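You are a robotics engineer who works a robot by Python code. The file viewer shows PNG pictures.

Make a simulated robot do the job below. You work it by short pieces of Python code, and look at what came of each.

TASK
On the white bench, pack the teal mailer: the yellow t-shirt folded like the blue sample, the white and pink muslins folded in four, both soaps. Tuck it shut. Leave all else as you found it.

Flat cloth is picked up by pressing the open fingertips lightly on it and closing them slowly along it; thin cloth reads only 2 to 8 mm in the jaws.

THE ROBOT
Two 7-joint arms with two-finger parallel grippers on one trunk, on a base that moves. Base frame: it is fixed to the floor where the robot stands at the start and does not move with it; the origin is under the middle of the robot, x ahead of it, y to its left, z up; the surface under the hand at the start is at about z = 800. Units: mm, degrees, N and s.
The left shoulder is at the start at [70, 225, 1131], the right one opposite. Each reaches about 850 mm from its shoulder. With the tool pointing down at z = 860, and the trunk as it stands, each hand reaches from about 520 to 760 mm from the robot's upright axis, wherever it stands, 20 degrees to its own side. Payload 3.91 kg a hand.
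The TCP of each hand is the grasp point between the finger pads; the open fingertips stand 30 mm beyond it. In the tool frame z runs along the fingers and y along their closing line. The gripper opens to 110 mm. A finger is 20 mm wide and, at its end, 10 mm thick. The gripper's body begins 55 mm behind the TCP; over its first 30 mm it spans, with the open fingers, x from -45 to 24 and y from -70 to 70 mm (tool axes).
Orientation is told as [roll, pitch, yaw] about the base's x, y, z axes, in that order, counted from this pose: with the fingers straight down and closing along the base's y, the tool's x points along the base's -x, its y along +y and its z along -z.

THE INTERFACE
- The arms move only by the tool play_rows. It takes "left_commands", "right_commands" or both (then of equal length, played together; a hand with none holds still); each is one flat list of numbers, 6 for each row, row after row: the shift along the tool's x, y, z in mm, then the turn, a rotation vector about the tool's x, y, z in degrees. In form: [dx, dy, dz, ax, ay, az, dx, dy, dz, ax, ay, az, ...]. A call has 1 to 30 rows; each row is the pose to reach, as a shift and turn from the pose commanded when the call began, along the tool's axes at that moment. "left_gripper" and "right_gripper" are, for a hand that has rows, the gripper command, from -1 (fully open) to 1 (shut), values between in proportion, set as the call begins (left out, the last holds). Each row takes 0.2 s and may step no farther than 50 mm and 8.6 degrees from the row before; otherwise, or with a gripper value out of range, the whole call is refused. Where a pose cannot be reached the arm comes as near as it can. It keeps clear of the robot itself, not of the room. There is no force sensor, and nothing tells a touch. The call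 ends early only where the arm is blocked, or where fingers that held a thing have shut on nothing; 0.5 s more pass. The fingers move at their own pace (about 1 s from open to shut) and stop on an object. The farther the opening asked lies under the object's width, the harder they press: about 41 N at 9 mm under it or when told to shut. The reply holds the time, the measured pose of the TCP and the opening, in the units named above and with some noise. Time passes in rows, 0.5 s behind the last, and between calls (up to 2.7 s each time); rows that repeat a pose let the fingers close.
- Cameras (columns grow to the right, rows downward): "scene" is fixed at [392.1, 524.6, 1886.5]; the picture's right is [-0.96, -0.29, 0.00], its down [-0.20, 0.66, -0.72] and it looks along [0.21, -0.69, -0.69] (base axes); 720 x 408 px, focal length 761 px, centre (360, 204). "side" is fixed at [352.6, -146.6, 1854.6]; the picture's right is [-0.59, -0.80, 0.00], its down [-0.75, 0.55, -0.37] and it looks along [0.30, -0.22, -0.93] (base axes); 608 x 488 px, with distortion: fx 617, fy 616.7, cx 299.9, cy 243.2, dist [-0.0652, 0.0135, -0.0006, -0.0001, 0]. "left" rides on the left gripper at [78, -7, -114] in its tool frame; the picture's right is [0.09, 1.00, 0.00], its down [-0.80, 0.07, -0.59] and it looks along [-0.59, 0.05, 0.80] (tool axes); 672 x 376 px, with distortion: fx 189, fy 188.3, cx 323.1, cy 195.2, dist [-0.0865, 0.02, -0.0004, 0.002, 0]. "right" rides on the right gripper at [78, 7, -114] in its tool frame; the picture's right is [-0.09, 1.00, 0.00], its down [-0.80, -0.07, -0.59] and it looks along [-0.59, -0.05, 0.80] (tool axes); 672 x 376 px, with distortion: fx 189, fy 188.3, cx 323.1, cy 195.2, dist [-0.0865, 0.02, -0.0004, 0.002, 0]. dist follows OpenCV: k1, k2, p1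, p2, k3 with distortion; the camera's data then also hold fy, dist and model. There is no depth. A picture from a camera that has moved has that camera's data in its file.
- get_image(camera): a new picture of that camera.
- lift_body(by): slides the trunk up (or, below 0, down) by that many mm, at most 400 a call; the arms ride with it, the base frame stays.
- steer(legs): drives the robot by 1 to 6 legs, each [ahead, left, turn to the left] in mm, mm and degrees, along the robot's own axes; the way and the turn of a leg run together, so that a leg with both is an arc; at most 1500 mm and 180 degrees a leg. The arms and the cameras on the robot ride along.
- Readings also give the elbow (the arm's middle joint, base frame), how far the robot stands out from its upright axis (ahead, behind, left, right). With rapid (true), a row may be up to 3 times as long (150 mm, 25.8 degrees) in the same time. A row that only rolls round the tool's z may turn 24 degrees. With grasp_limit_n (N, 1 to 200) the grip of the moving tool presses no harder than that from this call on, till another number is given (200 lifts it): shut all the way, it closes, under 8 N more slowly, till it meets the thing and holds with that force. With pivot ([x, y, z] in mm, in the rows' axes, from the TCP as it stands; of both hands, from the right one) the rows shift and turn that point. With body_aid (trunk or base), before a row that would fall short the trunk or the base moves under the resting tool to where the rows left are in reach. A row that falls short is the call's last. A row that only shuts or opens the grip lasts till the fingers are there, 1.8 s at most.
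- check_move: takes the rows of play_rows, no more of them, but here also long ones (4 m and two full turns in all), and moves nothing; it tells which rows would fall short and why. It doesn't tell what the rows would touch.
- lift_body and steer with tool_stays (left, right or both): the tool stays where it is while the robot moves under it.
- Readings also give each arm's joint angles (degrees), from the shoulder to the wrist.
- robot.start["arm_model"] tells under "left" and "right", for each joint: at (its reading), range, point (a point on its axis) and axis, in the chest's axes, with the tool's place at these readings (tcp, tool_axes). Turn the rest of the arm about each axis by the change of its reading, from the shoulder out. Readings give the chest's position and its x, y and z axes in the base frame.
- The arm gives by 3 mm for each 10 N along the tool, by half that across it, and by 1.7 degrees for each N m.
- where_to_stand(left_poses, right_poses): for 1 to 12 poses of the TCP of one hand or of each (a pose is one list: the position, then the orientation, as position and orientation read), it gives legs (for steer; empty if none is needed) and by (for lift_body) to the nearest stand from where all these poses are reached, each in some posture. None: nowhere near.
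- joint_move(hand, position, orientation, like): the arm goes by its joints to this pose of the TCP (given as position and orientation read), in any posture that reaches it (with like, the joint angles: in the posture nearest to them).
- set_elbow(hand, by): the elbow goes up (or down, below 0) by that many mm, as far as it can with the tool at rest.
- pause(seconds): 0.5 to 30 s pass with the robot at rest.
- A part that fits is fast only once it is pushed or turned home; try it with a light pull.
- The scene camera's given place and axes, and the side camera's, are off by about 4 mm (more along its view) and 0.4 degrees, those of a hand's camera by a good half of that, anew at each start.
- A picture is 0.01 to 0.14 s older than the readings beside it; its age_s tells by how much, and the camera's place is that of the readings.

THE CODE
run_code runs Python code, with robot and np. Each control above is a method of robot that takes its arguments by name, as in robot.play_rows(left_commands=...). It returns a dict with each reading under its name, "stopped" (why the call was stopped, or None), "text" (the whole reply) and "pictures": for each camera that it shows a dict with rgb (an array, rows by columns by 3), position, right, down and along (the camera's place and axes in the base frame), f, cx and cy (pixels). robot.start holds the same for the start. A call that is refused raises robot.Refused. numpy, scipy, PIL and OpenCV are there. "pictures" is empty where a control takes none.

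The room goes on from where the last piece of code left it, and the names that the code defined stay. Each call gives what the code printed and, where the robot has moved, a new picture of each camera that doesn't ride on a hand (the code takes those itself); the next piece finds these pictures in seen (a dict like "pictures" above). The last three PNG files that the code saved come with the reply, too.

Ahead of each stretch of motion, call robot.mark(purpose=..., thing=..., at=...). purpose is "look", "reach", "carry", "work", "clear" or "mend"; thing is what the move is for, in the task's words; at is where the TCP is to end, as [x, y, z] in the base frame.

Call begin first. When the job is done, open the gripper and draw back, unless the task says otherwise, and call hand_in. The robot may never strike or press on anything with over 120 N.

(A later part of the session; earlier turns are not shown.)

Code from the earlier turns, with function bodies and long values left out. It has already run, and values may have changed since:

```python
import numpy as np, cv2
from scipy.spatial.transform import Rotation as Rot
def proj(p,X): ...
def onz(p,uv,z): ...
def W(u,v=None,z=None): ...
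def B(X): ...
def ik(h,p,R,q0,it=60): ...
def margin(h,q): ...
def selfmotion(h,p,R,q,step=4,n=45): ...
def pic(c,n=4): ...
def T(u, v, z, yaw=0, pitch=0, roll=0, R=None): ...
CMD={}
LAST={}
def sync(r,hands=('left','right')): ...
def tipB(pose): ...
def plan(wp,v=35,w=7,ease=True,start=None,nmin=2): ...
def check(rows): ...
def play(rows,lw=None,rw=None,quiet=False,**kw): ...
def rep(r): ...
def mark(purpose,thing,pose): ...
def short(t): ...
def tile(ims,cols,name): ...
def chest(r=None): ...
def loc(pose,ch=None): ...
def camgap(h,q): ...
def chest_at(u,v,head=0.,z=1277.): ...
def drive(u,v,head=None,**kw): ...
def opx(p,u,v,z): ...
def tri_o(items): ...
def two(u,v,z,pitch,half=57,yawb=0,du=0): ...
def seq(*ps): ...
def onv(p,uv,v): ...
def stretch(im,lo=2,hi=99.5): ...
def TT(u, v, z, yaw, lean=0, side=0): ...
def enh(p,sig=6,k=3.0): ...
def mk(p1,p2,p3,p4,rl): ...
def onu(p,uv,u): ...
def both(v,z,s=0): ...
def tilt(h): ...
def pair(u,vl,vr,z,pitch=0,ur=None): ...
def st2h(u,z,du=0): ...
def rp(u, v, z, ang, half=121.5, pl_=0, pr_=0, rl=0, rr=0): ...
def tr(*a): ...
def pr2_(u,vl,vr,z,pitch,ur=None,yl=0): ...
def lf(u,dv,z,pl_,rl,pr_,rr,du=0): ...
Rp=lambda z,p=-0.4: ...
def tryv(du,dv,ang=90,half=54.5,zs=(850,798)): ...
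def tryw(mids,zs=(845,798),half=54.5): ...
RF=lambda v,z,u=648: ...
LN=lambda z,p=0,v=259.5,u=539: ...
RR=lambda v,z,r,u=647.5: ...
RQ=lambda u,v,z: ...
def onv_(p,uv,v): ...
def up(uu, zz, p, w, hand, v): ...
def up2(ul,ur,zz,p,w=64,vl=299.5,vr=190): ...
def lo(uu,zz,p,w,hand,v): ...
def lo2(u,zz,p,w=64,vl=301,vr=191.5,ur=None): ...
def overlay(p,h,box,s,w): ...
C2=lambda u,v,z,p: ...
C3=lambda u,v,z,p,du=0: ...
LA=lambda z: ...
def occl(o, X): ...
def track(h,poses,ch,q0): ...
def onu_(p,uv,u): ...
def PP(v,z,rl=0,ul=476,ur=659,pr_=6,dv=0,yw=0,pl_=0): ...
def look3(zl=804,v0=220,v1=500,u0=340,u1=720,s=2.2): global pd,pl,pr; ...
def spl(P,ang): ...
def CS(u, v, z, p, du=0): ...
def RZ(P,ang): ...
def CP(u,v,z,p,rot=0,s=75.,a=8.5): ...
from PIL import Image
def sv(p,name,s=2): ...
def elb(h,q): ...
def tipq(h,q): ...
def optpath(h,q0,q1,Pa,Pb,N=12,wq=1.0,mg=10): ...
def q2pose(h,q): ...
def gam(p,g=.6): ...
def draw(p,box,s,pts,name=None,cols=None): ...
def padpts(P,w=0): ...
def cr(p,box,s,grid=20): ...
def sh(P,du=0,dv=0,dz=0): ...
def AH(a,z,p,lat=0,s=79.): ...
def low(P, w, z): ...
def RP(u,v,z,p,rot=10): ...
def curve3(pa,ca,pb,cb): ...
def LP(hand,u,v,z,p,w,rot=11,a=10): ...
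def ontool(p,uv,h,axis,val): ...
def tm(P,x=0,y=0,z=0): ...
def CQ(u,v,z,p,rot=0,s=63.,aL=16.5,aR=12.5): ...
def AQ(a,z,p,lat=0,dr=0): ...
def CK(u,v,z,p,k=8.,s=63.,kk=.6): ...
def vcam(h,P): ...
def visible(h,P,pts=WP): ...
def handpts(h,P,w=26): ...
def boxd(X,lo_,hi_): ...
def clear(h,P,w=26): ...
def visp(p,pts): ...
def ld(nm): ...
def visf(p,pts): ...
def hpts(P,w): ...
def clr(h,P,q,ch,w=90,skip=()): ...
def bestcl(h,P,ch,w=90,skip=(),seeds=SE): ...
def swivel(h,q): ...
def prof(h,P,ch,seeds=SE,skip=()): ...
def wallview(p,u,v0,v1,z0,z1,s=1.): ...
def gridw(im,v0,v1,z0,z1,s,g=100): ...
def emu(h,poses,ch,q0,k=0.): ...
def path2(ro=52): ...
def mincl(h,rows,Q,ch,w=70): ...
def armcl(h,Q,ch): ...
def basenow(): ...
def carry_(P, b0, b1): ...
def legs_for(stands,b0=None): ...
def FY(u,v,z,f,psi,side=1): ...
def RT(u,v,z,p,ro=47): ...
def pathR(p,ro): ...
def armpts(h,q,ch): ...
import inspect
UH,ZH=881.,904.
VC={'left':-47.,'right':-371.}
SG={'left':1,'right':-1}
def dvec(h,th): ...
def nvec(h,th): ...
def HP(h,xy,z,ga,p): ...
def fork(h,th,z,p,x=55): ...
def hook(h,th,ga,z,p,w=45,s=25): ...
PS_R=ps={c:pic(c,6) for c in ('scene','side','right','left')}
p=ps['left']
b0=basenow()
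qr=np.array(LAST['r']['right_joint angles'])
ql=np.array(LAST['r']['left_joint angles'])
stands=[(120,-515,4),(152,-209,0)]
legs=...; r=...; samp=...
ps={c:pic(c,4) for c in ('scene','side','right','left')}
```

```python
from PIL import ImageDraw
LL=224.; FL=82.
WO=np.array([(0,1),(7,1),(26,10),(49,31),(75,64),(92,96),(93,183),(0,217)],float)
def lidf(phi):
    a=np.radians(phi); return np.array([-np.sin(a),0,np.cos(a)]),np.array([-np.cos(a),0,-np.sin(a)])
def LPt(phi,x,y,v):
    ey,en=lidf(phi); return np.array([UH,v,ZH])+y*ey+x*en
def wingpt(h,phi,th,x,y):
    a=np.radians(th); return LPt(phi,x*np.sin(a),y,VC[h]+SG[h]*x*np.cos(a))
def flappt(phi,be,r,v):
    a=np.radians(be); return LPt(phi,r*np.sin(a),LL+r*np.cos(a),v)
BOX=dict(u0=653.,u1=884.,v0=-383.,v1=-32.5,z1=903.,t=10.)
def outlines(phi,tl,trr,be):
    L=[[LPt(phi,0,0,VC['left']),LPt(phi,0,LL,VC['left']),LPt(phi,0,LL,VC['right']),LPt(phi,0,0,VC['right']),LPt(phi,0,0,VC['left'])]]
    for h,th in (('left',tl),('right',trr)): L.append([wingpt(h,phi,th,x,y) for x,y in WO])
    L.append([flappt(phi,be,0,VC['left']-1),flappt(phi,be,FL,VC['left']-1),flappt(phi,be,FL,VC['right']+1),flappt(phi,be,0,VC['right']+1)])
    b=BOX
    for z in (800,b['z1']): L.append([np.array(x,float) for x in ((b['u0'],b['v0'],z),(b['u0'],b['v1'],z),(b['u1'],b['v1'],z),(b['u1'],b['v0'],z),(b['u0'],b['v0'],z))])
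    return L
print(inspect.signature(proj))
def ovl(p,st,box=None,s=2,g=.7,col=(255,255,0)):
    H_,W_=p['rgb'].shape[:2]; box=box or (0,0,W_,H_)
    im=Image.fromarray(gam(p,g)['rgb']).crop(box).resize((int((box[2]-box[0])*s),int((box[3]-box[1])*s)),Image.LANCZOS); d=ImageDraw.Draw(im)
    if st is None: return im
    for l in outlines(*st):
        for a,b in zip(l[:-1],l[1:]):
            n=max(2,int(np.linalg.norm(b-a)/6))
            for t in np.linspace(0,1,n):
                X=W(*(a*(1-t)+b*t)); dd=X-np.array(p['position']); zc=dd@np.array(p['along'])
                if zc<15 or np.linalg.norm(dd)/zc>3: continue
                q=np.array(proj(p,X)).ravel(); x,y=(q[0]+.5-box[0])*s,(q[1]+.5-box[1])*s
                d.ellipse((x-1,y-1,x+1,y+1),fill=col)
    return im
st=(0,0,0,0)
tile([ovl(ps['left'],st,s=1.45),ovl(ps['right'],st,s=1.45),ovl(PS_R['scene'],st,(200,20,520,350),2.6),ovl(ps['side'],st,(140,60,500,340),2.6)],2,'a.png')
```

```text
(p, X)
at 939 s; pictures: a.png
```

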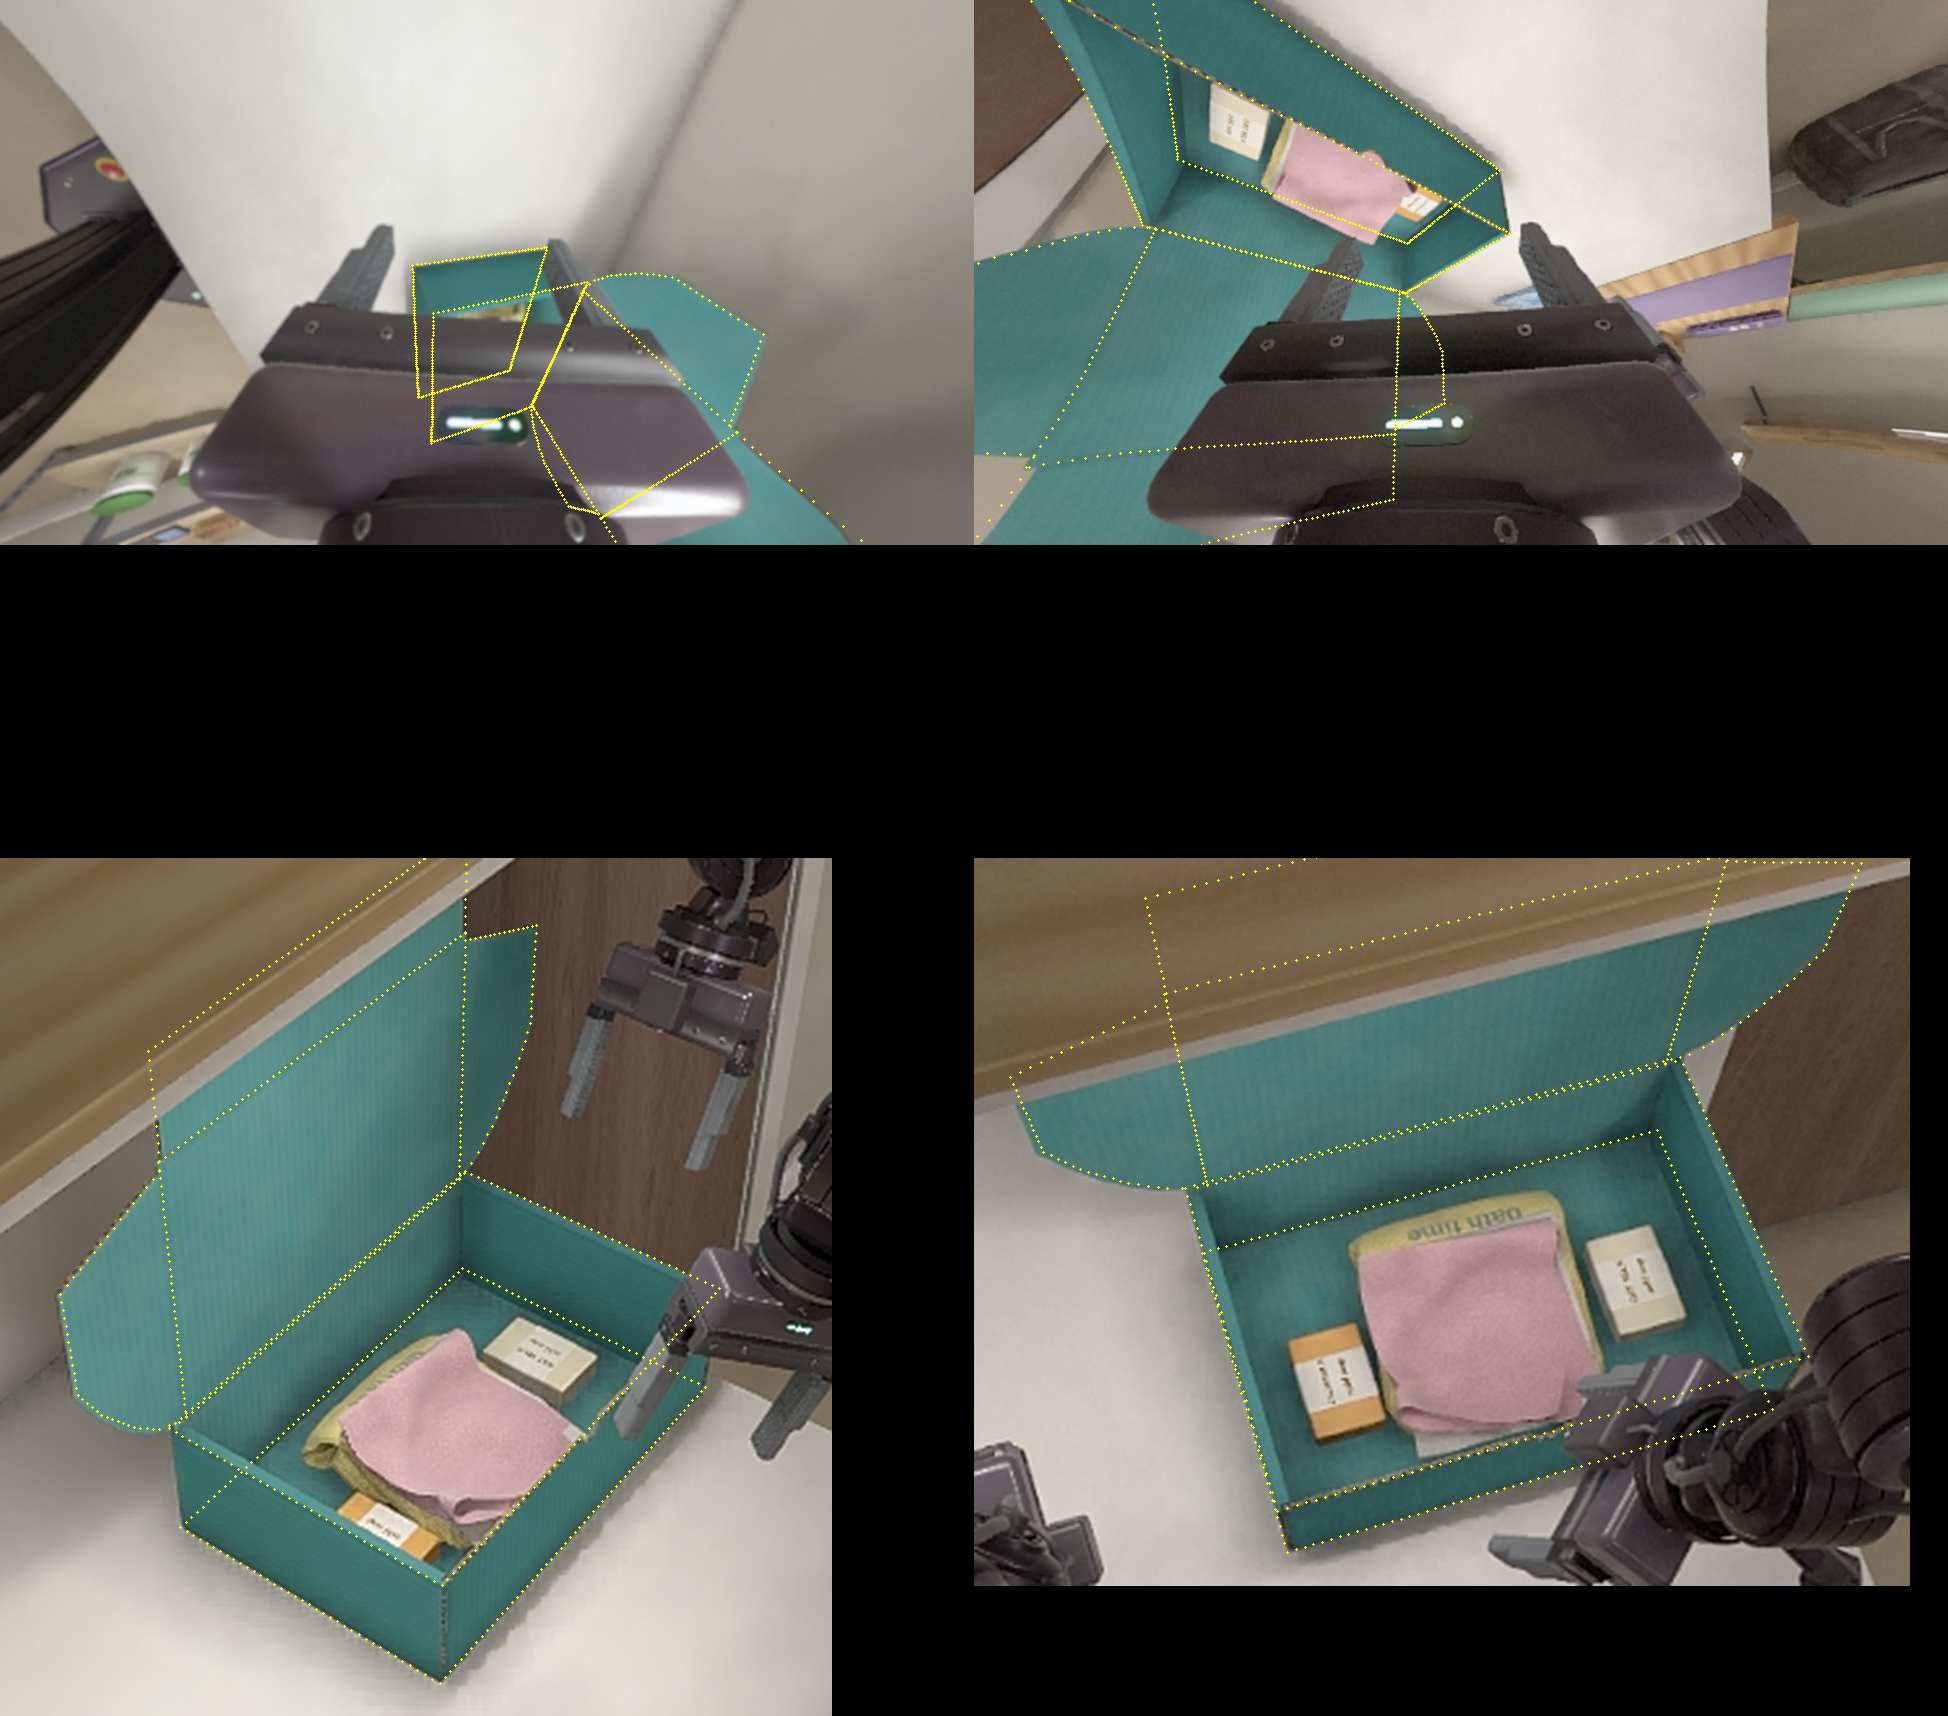

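```python
def rotl(P,phi):
    # pose P (made for the upright lid) carried with the lid to tilt phi
    ax=W(0,1,0); Rm=Rot.from_rotvec(-ax*np.radians(phi)).as_matrix(); c=W(UH,0,ZH)
    return (c+Rm@(P[0]-c),Rm@P[1])
def hook2(h,th,ga,z,p,w=50,s=25,off=0):
    E=np.array([UH,VC[h]])+93*dvec(h,th)+2*nvec(h,th)
    return HP(h,E-s*dvec(h,ga)-(w/2-off)*nvec(h,ga),z,ga,p)
def wingpath(h):
    S0=[hook2(h,0,40,1050,64,s=-35,off=12)]
    S1=[hook2(h,0,40,1038,64,s=22,off=7),hook2(h,2,40,1036,64,s=26),hook2(h,15,41,1036,64,s=28),hook2(h,30,44,1036,63,s=31),hook2(h,48,50,1036,62,s=35)]
    S2=[fork(h,th,1036,p,58) for th,p in ((58,60),(70,57),(83,54),(96,52))]
    S3=[rotl(S2[-1],f) for f in (10,20,30,40)]
    return S0,S1,S2,S3
WPp={h:wingpath(h) for h in ('left','right')}
ch=chest()
mid={'left':[T(740,105,1030,yaw=-68,pitch=0,roll=0,R=Rot.from_matrix(np.array([CMD['left'][1],WPp['left'][0][0][1]])).mean().as_matrix())],
     'right':[T(700,-400,1035,R=Rot.from_matrix(np.array([CMD['right'][1],WPp['right'][0][0][1]])).mean().as_matrix())]}
for h in ('left','right'):
    S=WPp[h]; q=np.array(LAST['r'][h+'_joint angles']); st_=CMD[h]
    for i,seg in enumerate(S):
        rows=plan({h:(mid[h] if i==0 else [])+seg},v=30,w=6,start={h:st_})
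        Q=emu(h,rows[h],ch,q); q=Q[-1][0]; st_=seg[-1]
        print(h,i,len(Q),tipB(st_).round(),q.round().astype(int).tolist(),'err',round(max(e for _,e in Q),1),'marg',round(min(margin(h,qq).min() for qq,_ in Q)),'cam',round(min(camgap(h,qq) for qq,_ in Q)),'sw',round(swivel(h,q)),min(clr(h,P,qq,ch,50,skip=('wing','wing2')) for P,(qq,_) in zip(rows[h],Q)))
```

```text
left 0 14 [ 851.   64. 1050.] [69, 58, -79, 69, -27, 31, 61] err 0.2 marg 17 cam 148 sw 89 (75, 'shelf-arm')
left 1 7 [ 824.  -25. 1036.] [62, 59, -75, 91, -20, 3, 72] err 0.0 marg 53 cam 168 sw 87 (68, 'lid-hand')
left 2 10 [ 823.  -53. 1036.] [62, 39, -68, 96, -46, -59, 114] err 0.3 marg 38 cam 162 sw 72 (67, 'lid-hand')
left 3 9 [752. -53. 968.] [46, 31, -108, 85, 82, -39, 48] err 0.2 marg 2 cam 122 sw 94 (24, 'box-hand')
right 0 16 [ 851. -482. 1050.] [68, 58, -78, 68, -27, 33, 61] err 0.0 marg 16 cam 168 sw 89 (116, 'shelf-arm')
right 1 7 [ 824. -393. 1036.] [60, 60, -74, 91, -20, 4, 72] err 0.0 marg 53 cam 168 sw 87 (68, 'lid-hand')
right 2 10 [ 823. -365. 1036.] [61, 41, -67, 97, -45, -58, 114] err 0.3 marg 39 cam 162 sw 72 (67, 'lid-hand')
right 3 9 [ 752. -365.  968.] [46, 33, -109, 85, 82, -38, 49] err 0.3 marg 2 cam 123 sw 96 (24, 'box-hand')
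at 939 s; pictures: none, as the robot has not moved
```

```python
def FP(phi,be,r,p,v,off=0,yaw=0):
    psi=np.radians(phi+be); n=np.array([np.cos(psi),0,np.sin(psi)])
    X=flappt(phi,be,r,v)+n*(2+off+10*abs(np.cos(psi-np.radians(p))))
    return T(*X,yaw=yaw,pitch=p)
def TP(phi,y,p,v,off=0,yaw=0):
    psi=np.radians(phi); n=np.array([np.cos(psi),0,np.sin(psi)])
    X=LPt(phi,0,y,v)+n*(2+off+10*abs(np.cos(psi-np.radians(p))))
    return T(*X,yaw=yaw,pitch=p)
def runseq(h,segs,ch,q,st_,show=True,skip=('wing','wing2','lid')):
    for i,seg in enumerate(segs):
        rows=plan({h:seg},v=30,w=6,start={h:st_})
        Q=emu(h,rows[h],ch,q); q=Q[-1][0]; st_=seg[-1]
        if show: print(' ',h,i,len(Q),tipB(st_).round(),q.round().astype(int).tolist(),'err',round(max(e for _,e in Q),1),'marg',round(min(margin(h,qq).min() for qq,_ in Q)),'cam',round(min(camgap(h,qq) for qq,_ in Q)),'sw',round(swivel(h,q)),min(clr(h,P,qq,ch,30,skip=skip) for P,(qq,_) in zip(rows[h],Q)))
    return q
for cz in (1240,1180,1130):
    print(cz); ch=chest_at(149,-206,-19.4,cz)
    for h in ('left','right'):
        S=list(WPp[h]); S[0]=mid[h]+S[0]
        e=S[3][-1]
        if h=='right':
            S+= [[tm(e,0,0,-70),T(640,-330,1090,pitch=70),T(670,-270,1160,pitch=50),FP(40,0,55,42,-260,off=8)],[FP(40,b,52,42+b*.28,-260) for b in (0,25,50,80,108)],[FP(f,108,46,72,-260) for f in (50,62,75)]]
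        else:
            S+= [[tm(e,0,0,-70),T(640,-70,1060,pitch=65),T(730,-110,1110,pitch=42),TP(42,200,35,-120)],[TP(f,200,35,-120) for f in (55,75,90)]]
        runseq(h,S,ch,np.array(LAST['r'][h+'_joint angles']),sh(CMD[h],dz=cz-1305))
```

```text
1240
  left 0 14 [ 851.   64. 1050.] [75, 60, -76, 72, -34, 30, 63] err 0.2 marg 17 cam 149 sw 85 (75, 'shelf-arm')
  left 1 7 [ 824.  -25. 1036.] [68, 61, -73, 95, -28, 2, 77] err 0.0 marg 49 cam 168 sw 84 (120, 'shelf-arm')
  left 2 10 [ 823.  -53. 1036.] [73, 38, -68, 96, -64, -55, 130] err 0.1 marg 20 cam 167 sw 73 (89, 'shelf-arm')
  left 3 9 [752. -53. 968.] [50, 37, -105, 97, 82, -41, 39] err 0.2 marg 2 cam 114 sw 91 (24, 'box-hand')
  left 4 15 [ 756. -120. 1061.] [29, -21, -19, 100, 82, -70, -69] err 64.9 marg 2 cam 97 sw -8 (36, 'box-hand')
  left 5 8 [ 681. -120.  912.] [7, -21, -25, 107, 82, -61, -68] err 55.5 marg 2 cam 114 sw -17 (27, 'box-hand')
  right 0 16 [ 851. -482. 1050.] [73, 60, -73, 71, -36, 31, 61] err 0.2 marg 15 cam 168 sw 84 (75, 'box-hand')
  right 1 7 [ 824. -393. 1036.] [65, 62, -69, 94, -29, 3, 76] err 0.0 marg 47 cam 168 sw 83 (122, 'shelf-arm')
  right 2 10 [ 823. -365. 1036.] [70, 40, -66, 97, -63, -55, 128] err 0.1 marg 21 cam 166 sw 71 (91, 'shelf-arm')
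  right 3 9 [ 752. -365.  968.] [51, 38, -107, 98, 82, -42, 41] err 0.2 marg 2 cam 116 sw 93 (24, 'box-hand')
  right 4 15 [ 717. -260. 1131.] [24, -21, -29, 114, 82, -64, -67] err 80.0 marg 2 cam 107 sw -5 (35, 'box-hand')
  right 5 7 [ 706. -260. 1034.] [0, -4, -41, 121, 55, -38, -30] err 73.5 marg 2 cam 117 sw -4 (108, 'shelf-hand')
  right 6 6 [ 661. -260.  916.] [-13, 6, -43, 114, 47, -23, -11] err 0.2 marg 20 cam 122 sw -7 (25, 'box-hand')
1180
  left 0 14 [ 851.   64. 1050.] [80, 60, -73, 73, -42, 29, 64] err 0.3 marg 12 cam 149 sw 80 (75, 'shelf-arm')
  left 1 7 [ 824.  -25. 1036.] [73, 62, -69, 96, -36, 2, 81] err 0.0 marg 42 cam 169 sw 80 (121, 'shelf-arm')
  left 2 10 [ 823.  -53. 1036.] [83, 36, -69, 95, -76, -49, 139] err 0.1 marg 8 cam 168 sw 74 (82, 'shelf-arm')
  left 3 9 [752. -53. 968.] [109, 21, -145, 114, -26, -92, 170] err 7.3 marg 2 cam 156 sw 136 (24, 'box-hand')
  left 4 15 [ 756. -120. 1061.] [41, -2, -21, 105, 0, -111, 21] err 6.2 marg 2 cam 43 sw 12 (36, 'box-hand')
  left 5 8 [ 681. -120.  912.] [16, 12, -31, 119, 2, -96, 31] err 0.1 marg 4 cam 44 sw 20 (27, 'box-hand')
  right 0 17 [ 851. -482. 1050.] [78, 60, -69, 71, -45, 30, 62] err 0.2 marg 14 cam 168 sw 78 (37, 'box-hand')
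  right 1 7 [ 824. -393. 1036.] [70, 62, -65, 96, -37, 3, 79] err 0.0 marg 39 cam 169 sw 78 (123, 'shelf-arm')
  right 2 10 [ 823. -365. 1036.] [80, 38, -66, 96, -76, -50, 137] err 0.1 marg 8 cam 168 sw 72 (84, 'shelf-arm')
  right 3 9 [ 752. -365.  968.] [91, 34, -145, 109, 82, -66, 62] err 19.5 marg 2 cam 117 sw 131 (24, 'box-hand')
  right 4 15 [ 717. -260. 1131.] [31, -21, -27, 113, 82, -68, -66] err 103.7 marg 2 cam 110 sw -2 (35, 'box-hand')
  right 5 7 [ 706. -260. 1034.] [7, -11, -42, 124, 66, -44, -46] err 96.5 marg 2 cam 114 sw -3 (73, 'bench-arm')
  right 6 6 [ 661. -260.  916.] [-9, 4, -46, 122, 54, -30, -21] err 0.2 marg 13 cam 122 sw -4 (25, 'box-hand')
1130
  left 0 15 [ 851.   64. 1050.] [85, 59, -69, 72, -50, 29, 64] err 0.3 marg 5 cam 149 sw 75 (75, 'shelf-arm')
  left 1 7 [ 824.  -25. 1036.] [78, 61, -65, 96, -43, 3, 83] err 0.0 marg 34 cam 169 sw 76 (121, 'shelf-arm')
  left 2 10 [ 823.  -53. 1036.] [90, 35, -70, 94, -82, -44, 143] err 0.1 marg 2 cam 169 sw 76 (80, 'shelf-arm')
  left 3 9 [752. -53. 968.] [118, 24, -145, 119, -28, -88, 170] err 0.2 marg 2 cam 161 sw 136 (24, 'box-hand')
  left 4 15 [ 756. -120. 1061.] [47, -2, -22, 104, 8, -113, 15] err 20.8 marg 2 cam 39 sw 15 (18, 'bench-arm')
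  left 5 8 [ 681. -120.  912.] [21, 8, -28, 121, 0, -104, 29] err 13.2 marg 2 cam 39 sw 17 (11, 'bench-arm')
  right 0 18 [ 851. -482. 1050.] [83, 59, -66, 70, -52, 29, 62] err 0.2 marg 10 cam 166 sw 73 (28, 'box-hand')
  right 1 7 [ 824. -393. 1036.] [74, 61, -61, 95, -45, 3, 82] err 0.0 marg 32 cam 169 sw 74 (123, 'shelf-arm')
  right 2 10 [ 823. -365. 1036.] [88, 36, -68, 94, -82, -44, 142] err 0.2 marg 2 cam 168 sw 74 (81, 'shelf-arm')
  right 3 9 [ 752. -365.  968.] [118, 25, -145, 120, -28, -88, 170] err 4.2 marg 2 cam 156 sw 136 (24, 'box-hand')
  right 4 15 [ 717. -260. 1131.] [48, -6, -21, 112, -8, -113, 29] err 40.0 marg 2 cam 51 sw 12 (15, 'bench-arm')
  right 5 7 [ 706. -260. 1034.] [53, 37, -60, 129, -15, -88, 81] err 30.4 marg 2 cam 51 sw 62 (47, 'bench-arm')
  right 6 6 [ 661. -260.  916.] [82, 38, -107, 129, -22, -90, 125] err 0.1 marg 12 cam 121 sw 95 (25, 'box-hand')
at 939 s; pictures: none, as the robot has not moved
```

```python
def withsw(h,P,ch,q,sw):
    p,R=loc(P,ch); q,e=ik(h,p,R,q)
    L=selfmotion(h,p,R,q,4,60); return min(L,key=lambda x:abs(swivel(h,x)-sw))
def fullseq(h):
    S=list(WPp[h]); S[0]=mid[h]+S[0]
    e=S[3][-1]
    if h=='right':
        S+= [[tm(e,0,0,-70),T(640,-330,1090,pitch=70),T(670,-270,1160,pitch=50),FP(40,0,55,42,-260,off=8)],[FP(40,b,52,42+b*.28,-260) for b in (0,25,50,80,108)],[FP(f,108,46,72,-260) for f in (50,62,75)]]
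    else:
        S+= [[tm(e,0,0,-70),T(640,-70,1060,pitch=65),T(730,-110,1110,pitch=42),TP(42,200,35,-120)],[TP(f,200,35,-120) for f in (55,75,90)]]
    return S
ch=chest()
for sw in (55,30,10):
    print('sw',sw)
    for h in ('left','right'):
        S=fullseq(h); q=runseq(h,S[:1],ch,np.array(LAST['r'][h+'_joint angles']),CMD[h],show=False)
        q=withsw(h,S[0][-1],ch,q,sw); print(' start',q.round(),round(swivel(h,q)))
        runseq(h,S[1:],ch,q,S[0][-1])
```

```text
sw 55
 start [ 49.  46. -33.  61. -58.  16.  35.] 55
  left 0 7 [ 824.  -25. 1036.] [33, 44, -28, 88, -44, -8, 51] err 0.1 marg 26 cam 159 sw 54 (113, 'shelf-arm')
  left 1 10 [ 823.  -53. 1036.] [36, 30, -40, 98, -23, -69, 71] err 0.2 marg 41 cam 125 sw 46 (124, 'box-hand')
  left 2 9 [752. -53. 968.] [46, 31, -109, 85, 82, -39, 48] err 0.3 marg 2 cam 123 sw 94 (24, 'box-hand')
  left 3 15 [ 756. -120. 1061.] [39, 9, -46, 98, 70, -100, -23] err 0.3 marg 2 cam 36 sw 34 (36, 'box-hand')
  left 4 8 [ 681. -120.  912.] [4, -2, -33, 104, 58, -68, -28] err 0.2 marg 9 cam 44 sw 0 (27, 'box-hand')
 start [ 49.  47. -32.  60. -59.  17.  34.] 56
  right 0 7 [ 824. -393. 1036.] [32, 45, -26, 88, -44, -6, 51] err 0.1 marg 25 cam 160 sw 54 (120, 'shelf-arm')
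  right 1 10 [ 823. -365. 1036.] [35, 31, -37, 99, -24, -68, 72] err 0.2 marg 40 cam 126 sw 46 (125, 'box-hand')
  right 2 9 [ 752. -365.  968.] [44, 33, -105, 86, 81, -36, 48] err 0.2 marg 3 cam 123 sw 92 (24, 'box-hand')
  right 3 15 [ 717. -260. 1131.] [18, -21, -29, 112, 82, -62, -66] err 53.0 marg 2 cam 101 sw -8 (35, 'box-hand')
  right 4 7 [ 706. -260. 1034.] [-6, -1, -38, 115, 45, -30, -18] err 47.3 marg 2 cam 119 sw -6 (108, 'shelf-hand')
  right 5 6 [ 661. -260.  916.] [-15, 5, -39, 104, 41, -14, -4] err 0.1 marg 23 cam 128 sw -10 (25, 'box-hand')
sw 30
 start [ 45.  34.  -7.  55. -73.  -2.  21.] 30
  left 0 7 [ 824.  -25. 1036.] [26, 27, -5, 85, -58, -20, 36] err 0.1 marg 12 cam 145 sw 28 (127, 'shelf-arm')
  left 1 10 [ 823.  -53. 1036.] [30, 24, -34, 99, -5, -70, 49] err 0.1 marg 27 cam 103 sw 37 (124, 'box-hand')
  left 2 9 [752. -53. 968.] [33, 32, -90, 87, 74, -28, 42] err 0.1 marg 10 cam 106 sw 75 (24, 'box-hand')
  left 3 15 [ 756. -120. 1061.] [39, 9, -46, 98, 70, -100, -23] err 0.3 marg 2 cam 36 sw 34 (36, 'box-hand')
  left 4 8 [ 681. -120.  912.] [4, -2, -33, 104, 58, -68, -28] err 0.2 marg 9 cam 44 sw 0 (27, 'box-hand')
 start [ 45.  35.  -7.  53. -73.  -1.  20.] 30
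  right 0 7 [ 824. -393. 1036.] [26, 28, -3, 85, -59, -19, 36] err 0.1 marg 12 cam 146 sw 28 (138, 'box-hand')
  right 1 10 [ 823. -365. 1036.] [28, 24, -31, 100, -7, -70, 49] err 0.1 marg 26 cam 104 sw 37 (125, 'box-hand')
  right 2 9 [ 752. -365.  968.] [29, 34, -84, 88, 72, -25, 41] err 0.1 marg 12 cam 107 sw 72 (24, 'box-hand')
  right 3 15 [ 717. -260. 1131.] [18, -21, -29, 112, 82, -62, -66] err 53.0 marg 2 cam 101 sw -8 (35, 'box-hand')
  right 4 7 [ 706. -260. 1034.] [-6, -1, -38, 115, 45, -30, -18] err 47.3 marg 2 cam 119 sw -6 (108, 'shelf-hand')
  right 5 6 [ 661. -260.  916.] [-15, 5, -39, 104, 41, -14, -4] err 0.1 marg 23 cam 128 sw -10 (25, 'box-hand')
sw 10
 start [ 45.  26.  10.  51. -80. -18.  13.] 10
  left 0 7 [ 824.  -25. 1036.] [26, 14, 10, 83, -67, -32, 26] err 0.1 marg 6 cam 130 sw 8 (137, 'box-hand')
  left 1 10 [ 823.  -53. 1036.] [26, 19, -32, 99, 7, -70, 34] err 0.2 marg 18 cam 91 sw 32 (124, 'box-hand')
  left 2 9 [752. -53. 968.] [21, 30, -72, 89, 66, -18, 35] err 0.1 marg 18 cam 93 sw 58 (24, 'box-hand')
  left 3 15 [ 756. -120. 1061.] [26, -21, -19, 97, 82, -68, -67] err 38.9 marg 2 cam 88 sw -9 (36, 'box-hand')
  left 4 8 [ 681. -120.  912.] [-1, -20, -21, 103, 62, -57, -51] err 28.6 marg 2 cam 111 sw -22 (27, 'box-hand')
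 start [ 45.  27.  11.  49. -81. -17.  12.] 11
  right 0 7 [ 824. -393. 1036.] [26, 15, 12, 83, -68, -31, 26] err 0.1 marg 5 cam 131 sw 9 (138, 'box-hand')
  right 1 10 [ 823. -365. 1036.] [25, 19, -29, 100, 5, -70, 34] err 0.2 marg 17 cam 92 sw 31 (125, 'box-hand')
  right 2 9 [ 752. -365.  968.] [18, 31, -67, 90, 63, -16, 35] err 0.1 marg 21 cam 94 sw 56 (24, 'box-hand')
  right 3 15 [ 717. -260. 1131.] [18, -21, -29, 112, 82, -62, -66] err 53.0 marg 2 cam 101 sw -8 (35, 'box-hand')
  right 4 7 [ 706. -260. 1034.] [-6, -1, -38, 115, 45, -30, -18] err 47.3 marg 2 cam 119 sw -6 (108, 'shelf-hand')
  right 5 6 [ 661. -260.  916.] [-15, 5, -39, 104, 41, -14, -4] err 0.1 marg 23 cam 128 sw -10 (25, 'box-hand')
at 939 s; pictures: none, as the robot has not moved
```

```python
def retreat(h,P,q,c0,c1,n=12):
    for t in np.linspace(0,1,n+1)[1:]:
        c=np.array(c0)*(1-t)+np.array(c1)*t
        q,e=emu(h,[P],chest_at(*c),q)[0]
    return q,e
def fullseq(h):
    S=list(WPp[h]); S[0]=mid[h]+S[0]
    e=S[3][-1]
    if h=='right':
        S+= [[tm(e,0,0,-70),T(640,-340,1090,pitch=70,yaw=15),T(670,-290,1160,pitch=55,yaw=25),FP(40,0,55,50,-260,off=8,yaw=25)],[FP(40,b,52,50+b*.2,-260,yaw=25) for b in (0,25,50,80,108)],[FP(f,108,46,70,-260,yaw=25) for f in (50,62,75)]]
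    else:
        S+= [[tm(e,0,0,-70),T(640,-70,1060,pitch=65,yaw=-15),T(730,-110,1110,pitch=45,yaw=-25),TP(42,200,40,-120,yaw=-25)],[TP(f,200,35,-120,yaw=-25) for f in (55,75,90)]]
    return S
ch=chest()
for ub,cz in ((50,1305),(0,1305),(0,1220)):
    print('stand',ub,cz)
    for h in ('left','right'):
        S=fullseq(h); q=runseq(h,S[:3],ch,np.array(LAST['r'][h+'_joint angles']),CMD[h],show=False)
        q,e=retreat(h,S[2][-1],q,(149,-206,-19.4,1305),(ub,-206,-19.4,cz)); print(' start',q.round(),round(swivel(h,q)),round(e,1))
        runseq(h,S[3:],chest_at(ub,-206,-19.4,cz),q,S[2][-1])
```

```text
stand 50 1305
 start [ 69.  28. -72.  70. -36. -47. 102.] 73 0.2
  left 0 9 [752. -53. 968.] [66, 22, -131, 67, 62, -56, 85] err 0.1 marg 16 cam 145 sw 124 (24, 'box-hand')
  left 1 16 [ 756. -120. 1061.] [57, 15, -40, 74, -65, -65, 74] err 0.2 marg 2 cam 114 sw 41 (36, 'box-hand')
  left 2 8 [ 681. -120.  912.] [44, 24, -53, 84, -48, -61, 73] err 0.2 marg 11 cam 131 sw 52 (21, 'box-hand')
 start [ 68.  29. -71.  71. -36. -47. 101.] 73 0.2
  right 0 9 [ 752. -365.  968.] [64, 24, -127, 67, 63, -53, 82] err 0.1 marg 20 cam 146 sw 120 (24, 'box-hand')
  right 1 15 [ 717. -260. 1130.] [48, 11, -30, 93, -64, -81, 70] err 0.2 marg 2 cam 104 sw 29 (36, 'box-hand')
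  right 2 6 [ 706. -260. 1034.] [80, 31, -113, 99, 9, -67, 77] err 0.3 marg 21 cam 115 sw 103 (111, 'shelf-hand')
  right 3 6 [ 661. -260.  916.] [77, 20, -133, 91, 25, -70, 82] err 0.2 marg 14 cam 131 sw 119 (26, 'box-hand')
stand 0 1305
 start [ 73.  19. -73.  52. -32. -40.  96.] 73 0.0
  left 0 9 [752. -53. 968.] [62, 19, -119, 55, 51, -47, 89] err 0.1 marg 28 cam 154 sw 114 (24, 'box-hand')
  left 1 16 [ 756. -120. 1061.] [75, 16, -65, 59, -59, -44, 83] err 0.3 marg 15 cam 130 sw 65 (36, 'box-hand')
  left 2 8 [ 681. -120.  912.] [61, 22, -73, 69, -48, -45, 85] err 0.1 marg 19 cam 152 sw 70 (21, 'box-hand')
 start [ 72.  20. -72.  53. -32. -40.  95.] 73 0.0
  right 0 9 [ 752. -365.  968.] [60, 20, -117, 55, 52, -44, 87] err 0.1 marg 30 cam 154 sw 112 (24, 'box-hand')
  right 1 15 [ 717. -260. 1130.] [71, 19, -57, 79, -64, -58, 90] err 0.2 marg 10 cam 127 sw 59 (36, 'box-hand')
  right 2 6 [ 706. -260. 1034.] [78, 28, -108, 89, 3, -60, 78] err 0.2 marg 21 cam 137 sw 100 (105, 'shelf-arm')
  right 3 6 [ 661. -260.  916.] [73, 20, -124, 82, 19, -62, 81] err 0.2 marg 23 cam 137 sw 113 (26, 'box-hand')
stand 0 1220
 start [ 78.  19. -66.  54. -44. -44.  97.] 67 0.0
  left 0 9 [752. -53. 968.] [73, 27, -120, 73, 48, -53, 85] err 0.1 marg 27 cam 148 sw 113 (24, 'box-hand')
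  left 1 16 [ 756. -120. 1061.] [81, 13, -56, 56, -71, -47, 84] err 0.3 marg 5 cam 127 sw 58 (36, 'box-hand')
  left 2 8 [ 681. -120.  912.] [64, 21, -61, 74, -66, -51, 91] err 0.2 marg 6 cam 152 sw 61 (21, 'box-hand')
 start [ 78.  21. -65.  55. -44. -44.  97.] 67 0.0
  right 0 9 [ 752. -365.  968.] [71, 29, -117, 73, 49, -50, 82] err 0.1 marg 30 cam 148 sw 111 (24, 'box-hand')
  right 1 15 [ 717. -260. 1130.] [94, 19, -73, 75, -74, -41, 109] err 0.3 marg 2 cam 125 sw 78 (36, 'box-hand')
  right 2 6 [ 706. -260. 1034.] [90, 30, -104, 95, -23, -61, 98] err 0.2 marg 10 cam 152 sw 100 (107, 'shelf-arm')
  right 3 6 [ 661. -260.  916.] [87, 24, -123, 95, -5, -65, 100] err 0.2 marg 24 cam 150 sw 113 (26, 'box-hand')
at 939 s; pictures: none, as the robot has not moved
```

```python
rows=plan({h:mid[h]+WPp[h][0] for h in ('left','right')},v=40,w=7.5)
print(len(rows['left']),check(rows))
for h in rows:
    Q=emu(h,rows[h],chest(),np.array(LAST['r'][h+'_joint angles']))
    print(h,min(clr(h,P,qq,chest(),60) for P,(qq,_) in zip(rows[h],Q)))
mark('reach','teal mailer side flaps',WPp['right'][0][-1])
play(rows,lw=50,rw=50,grasp_limit_n=200)
def look(st,name='a.png',n=4,sb=(200,20,520,350),db=(140,60,500,340)):
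    global ps
    ps={c:pic(c,n) for c in ('scene','side','right','left')}
    a=[ovl(ps['left'],st,s=1.45),ovl(ps['right'],st,s=1.45)]; b=[ovl(ps['scene'],st,sb,2.6),ovl(ps['side'],st,db,2.6)]
    im=Image.new('RGB',(1950,a[0].height+max(x.height for x in b)))
    for i in (0,1): im.paste(a[i],(975*i,0)); im.paste(b[i],(975*i,a[0].height))
    im.save(name)
look((0,0,0,0))
```

```text
13 every row is in reach
left (59, 'wing-hand')
right (60, 'wing-hand')
t 942.4 base [71.5, -244.1, -19.4] chest z 1305.6
  left tip [ 850.4   63.1 1050. ] err [-0.1 -1.3  0. ] ang 0.0 w 50.5 q [68, 58, -77, 70, -28, 31, 61] el [ 381.  263. 1244.]
  right tip [ 850.3 -483.  1049.1] err [-0.2 -0.5 -0.9] ang 0.2 w 50.2 q [68, 59, -77, 70, -28, 32, 60] el [ 380. -679. 1245.]
at 942 s; pictures: scene, side, a.png
```

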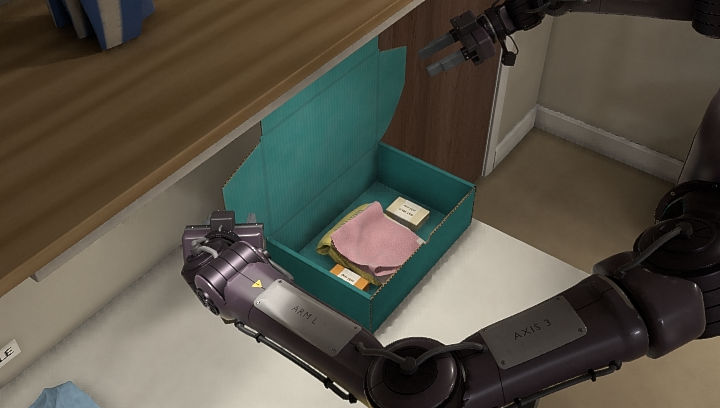

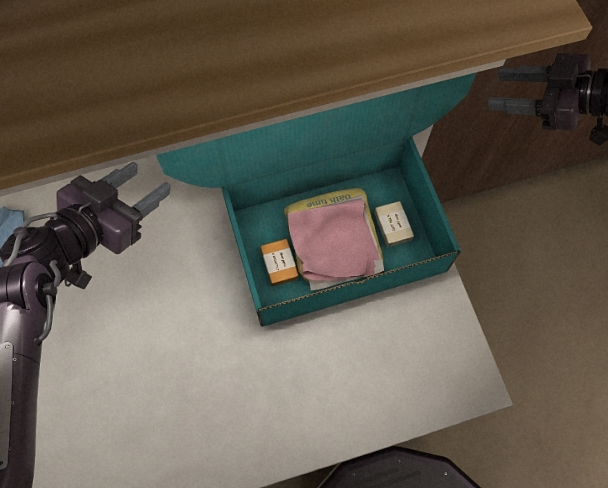

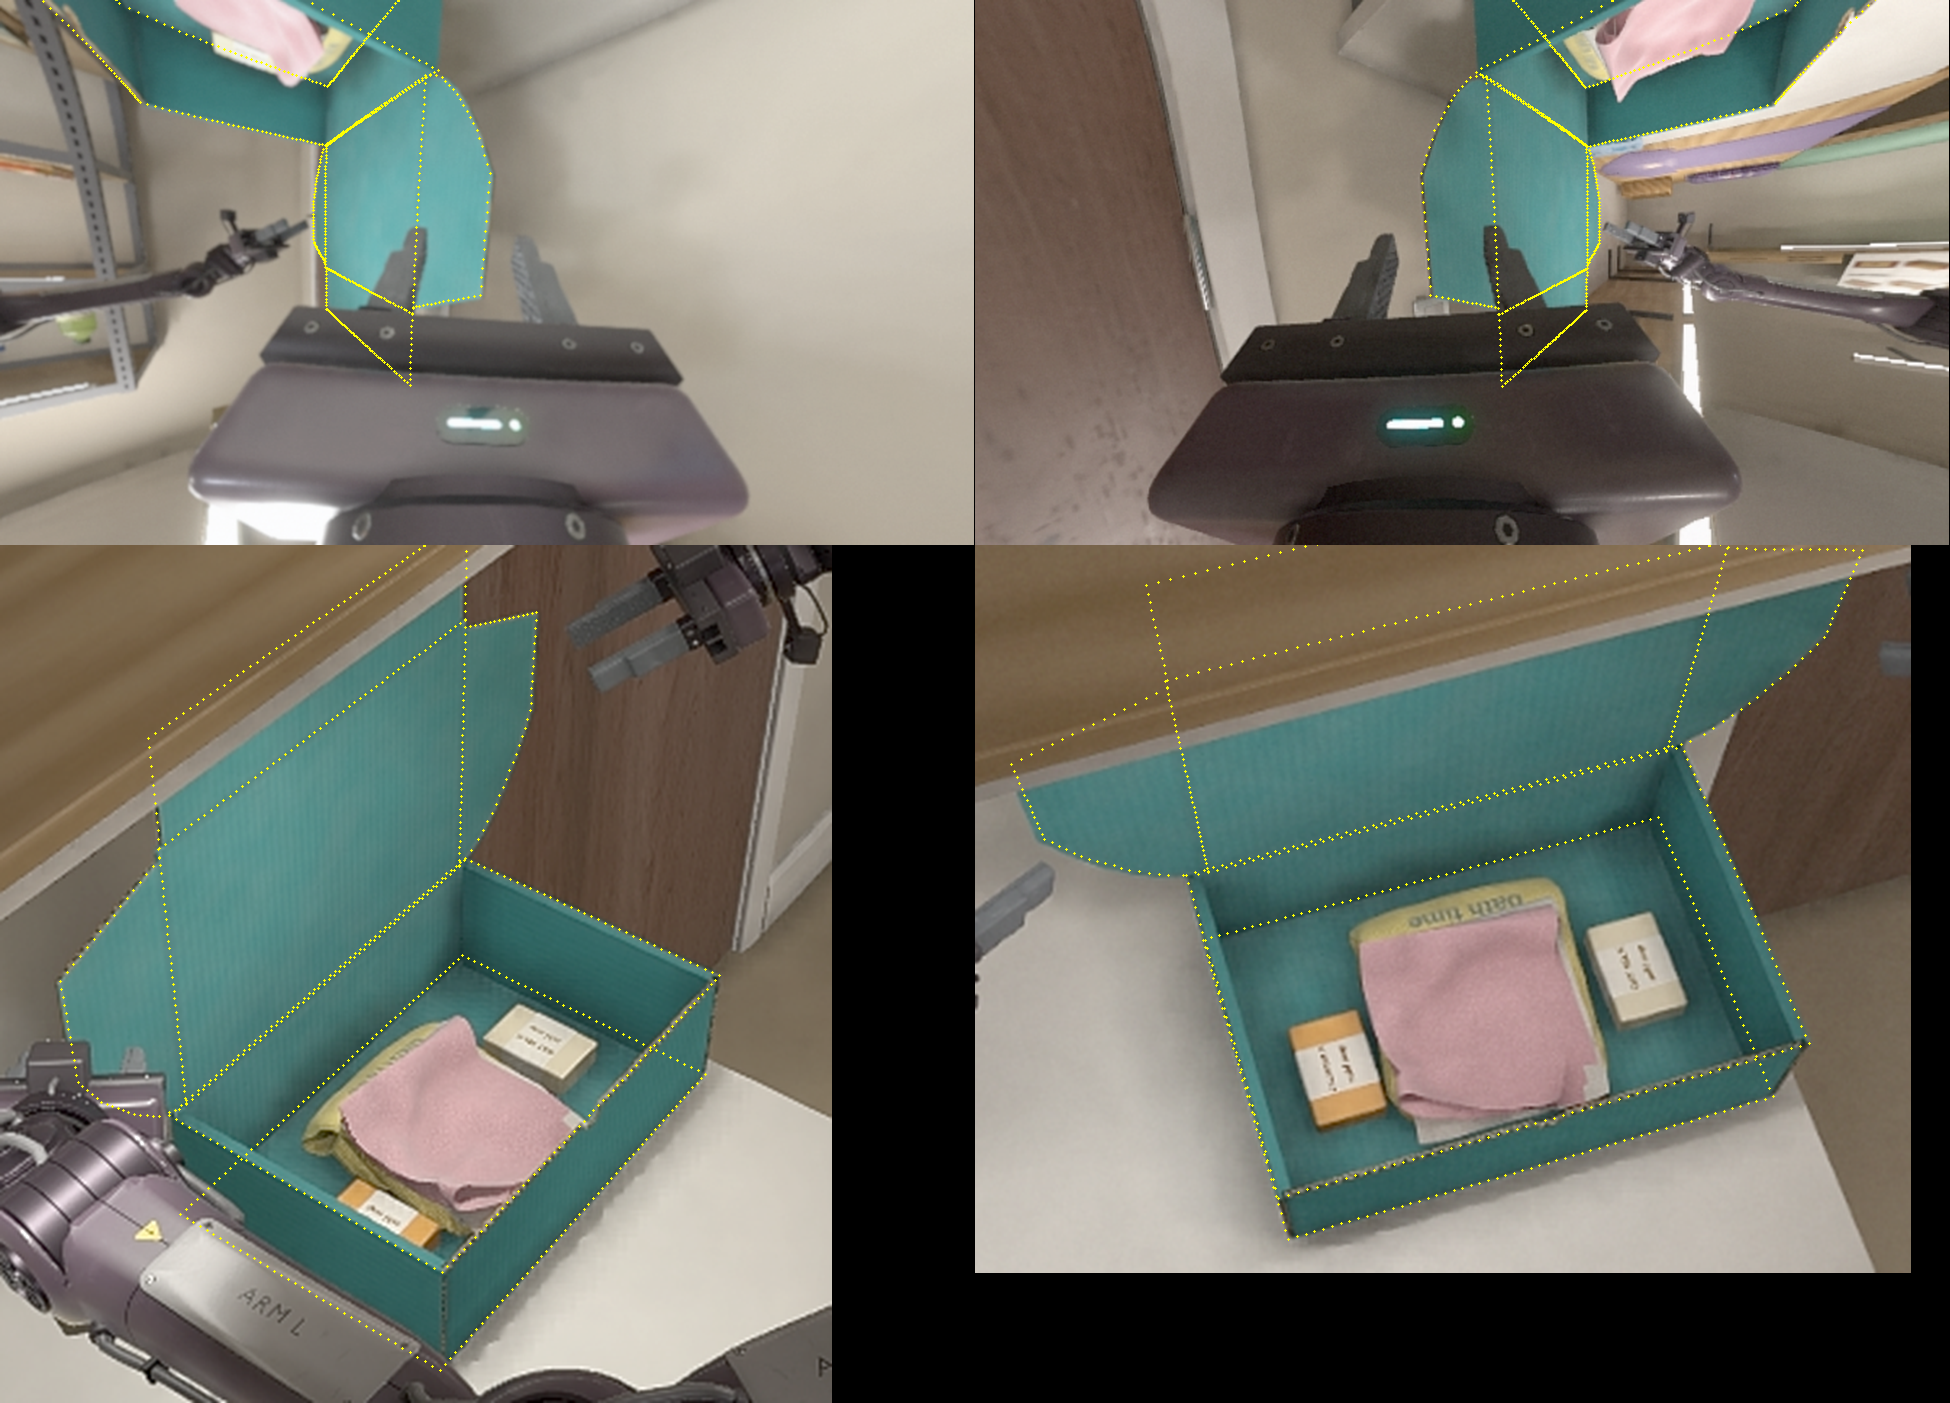

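```python
rows=plan({h:WPp[h][1][:4] for h in ('left','right')},v=13,w=4)
print(len(rows['left']),check(rows))
mark('work','teal mailer side flaps',WPp['right'][1][3])
play(rows)
look((0,30,30,0))
```

```text
11 every row is in reach
t 945.1 base [71.5, -244.1, -19.4] chest z 1305.6
  left tip [ 839.7   -5.1 1036.8] err [-0.1  0.1  0.8] ang 0.2 w 50.8 q [62, 58, -74, 82, -23, 15, 66] el [ 378.  261. 1228.]
  right tip [ 839.9 -414.6 1036.1] err [ 0.2 -1.7  0.1] ang 0.3 w 50.3 q [62, 58, -73, 82, -23, 16, 66] el [ 377. -677. 1229.]
at 945 s; pictures: scene, side, a.png
```

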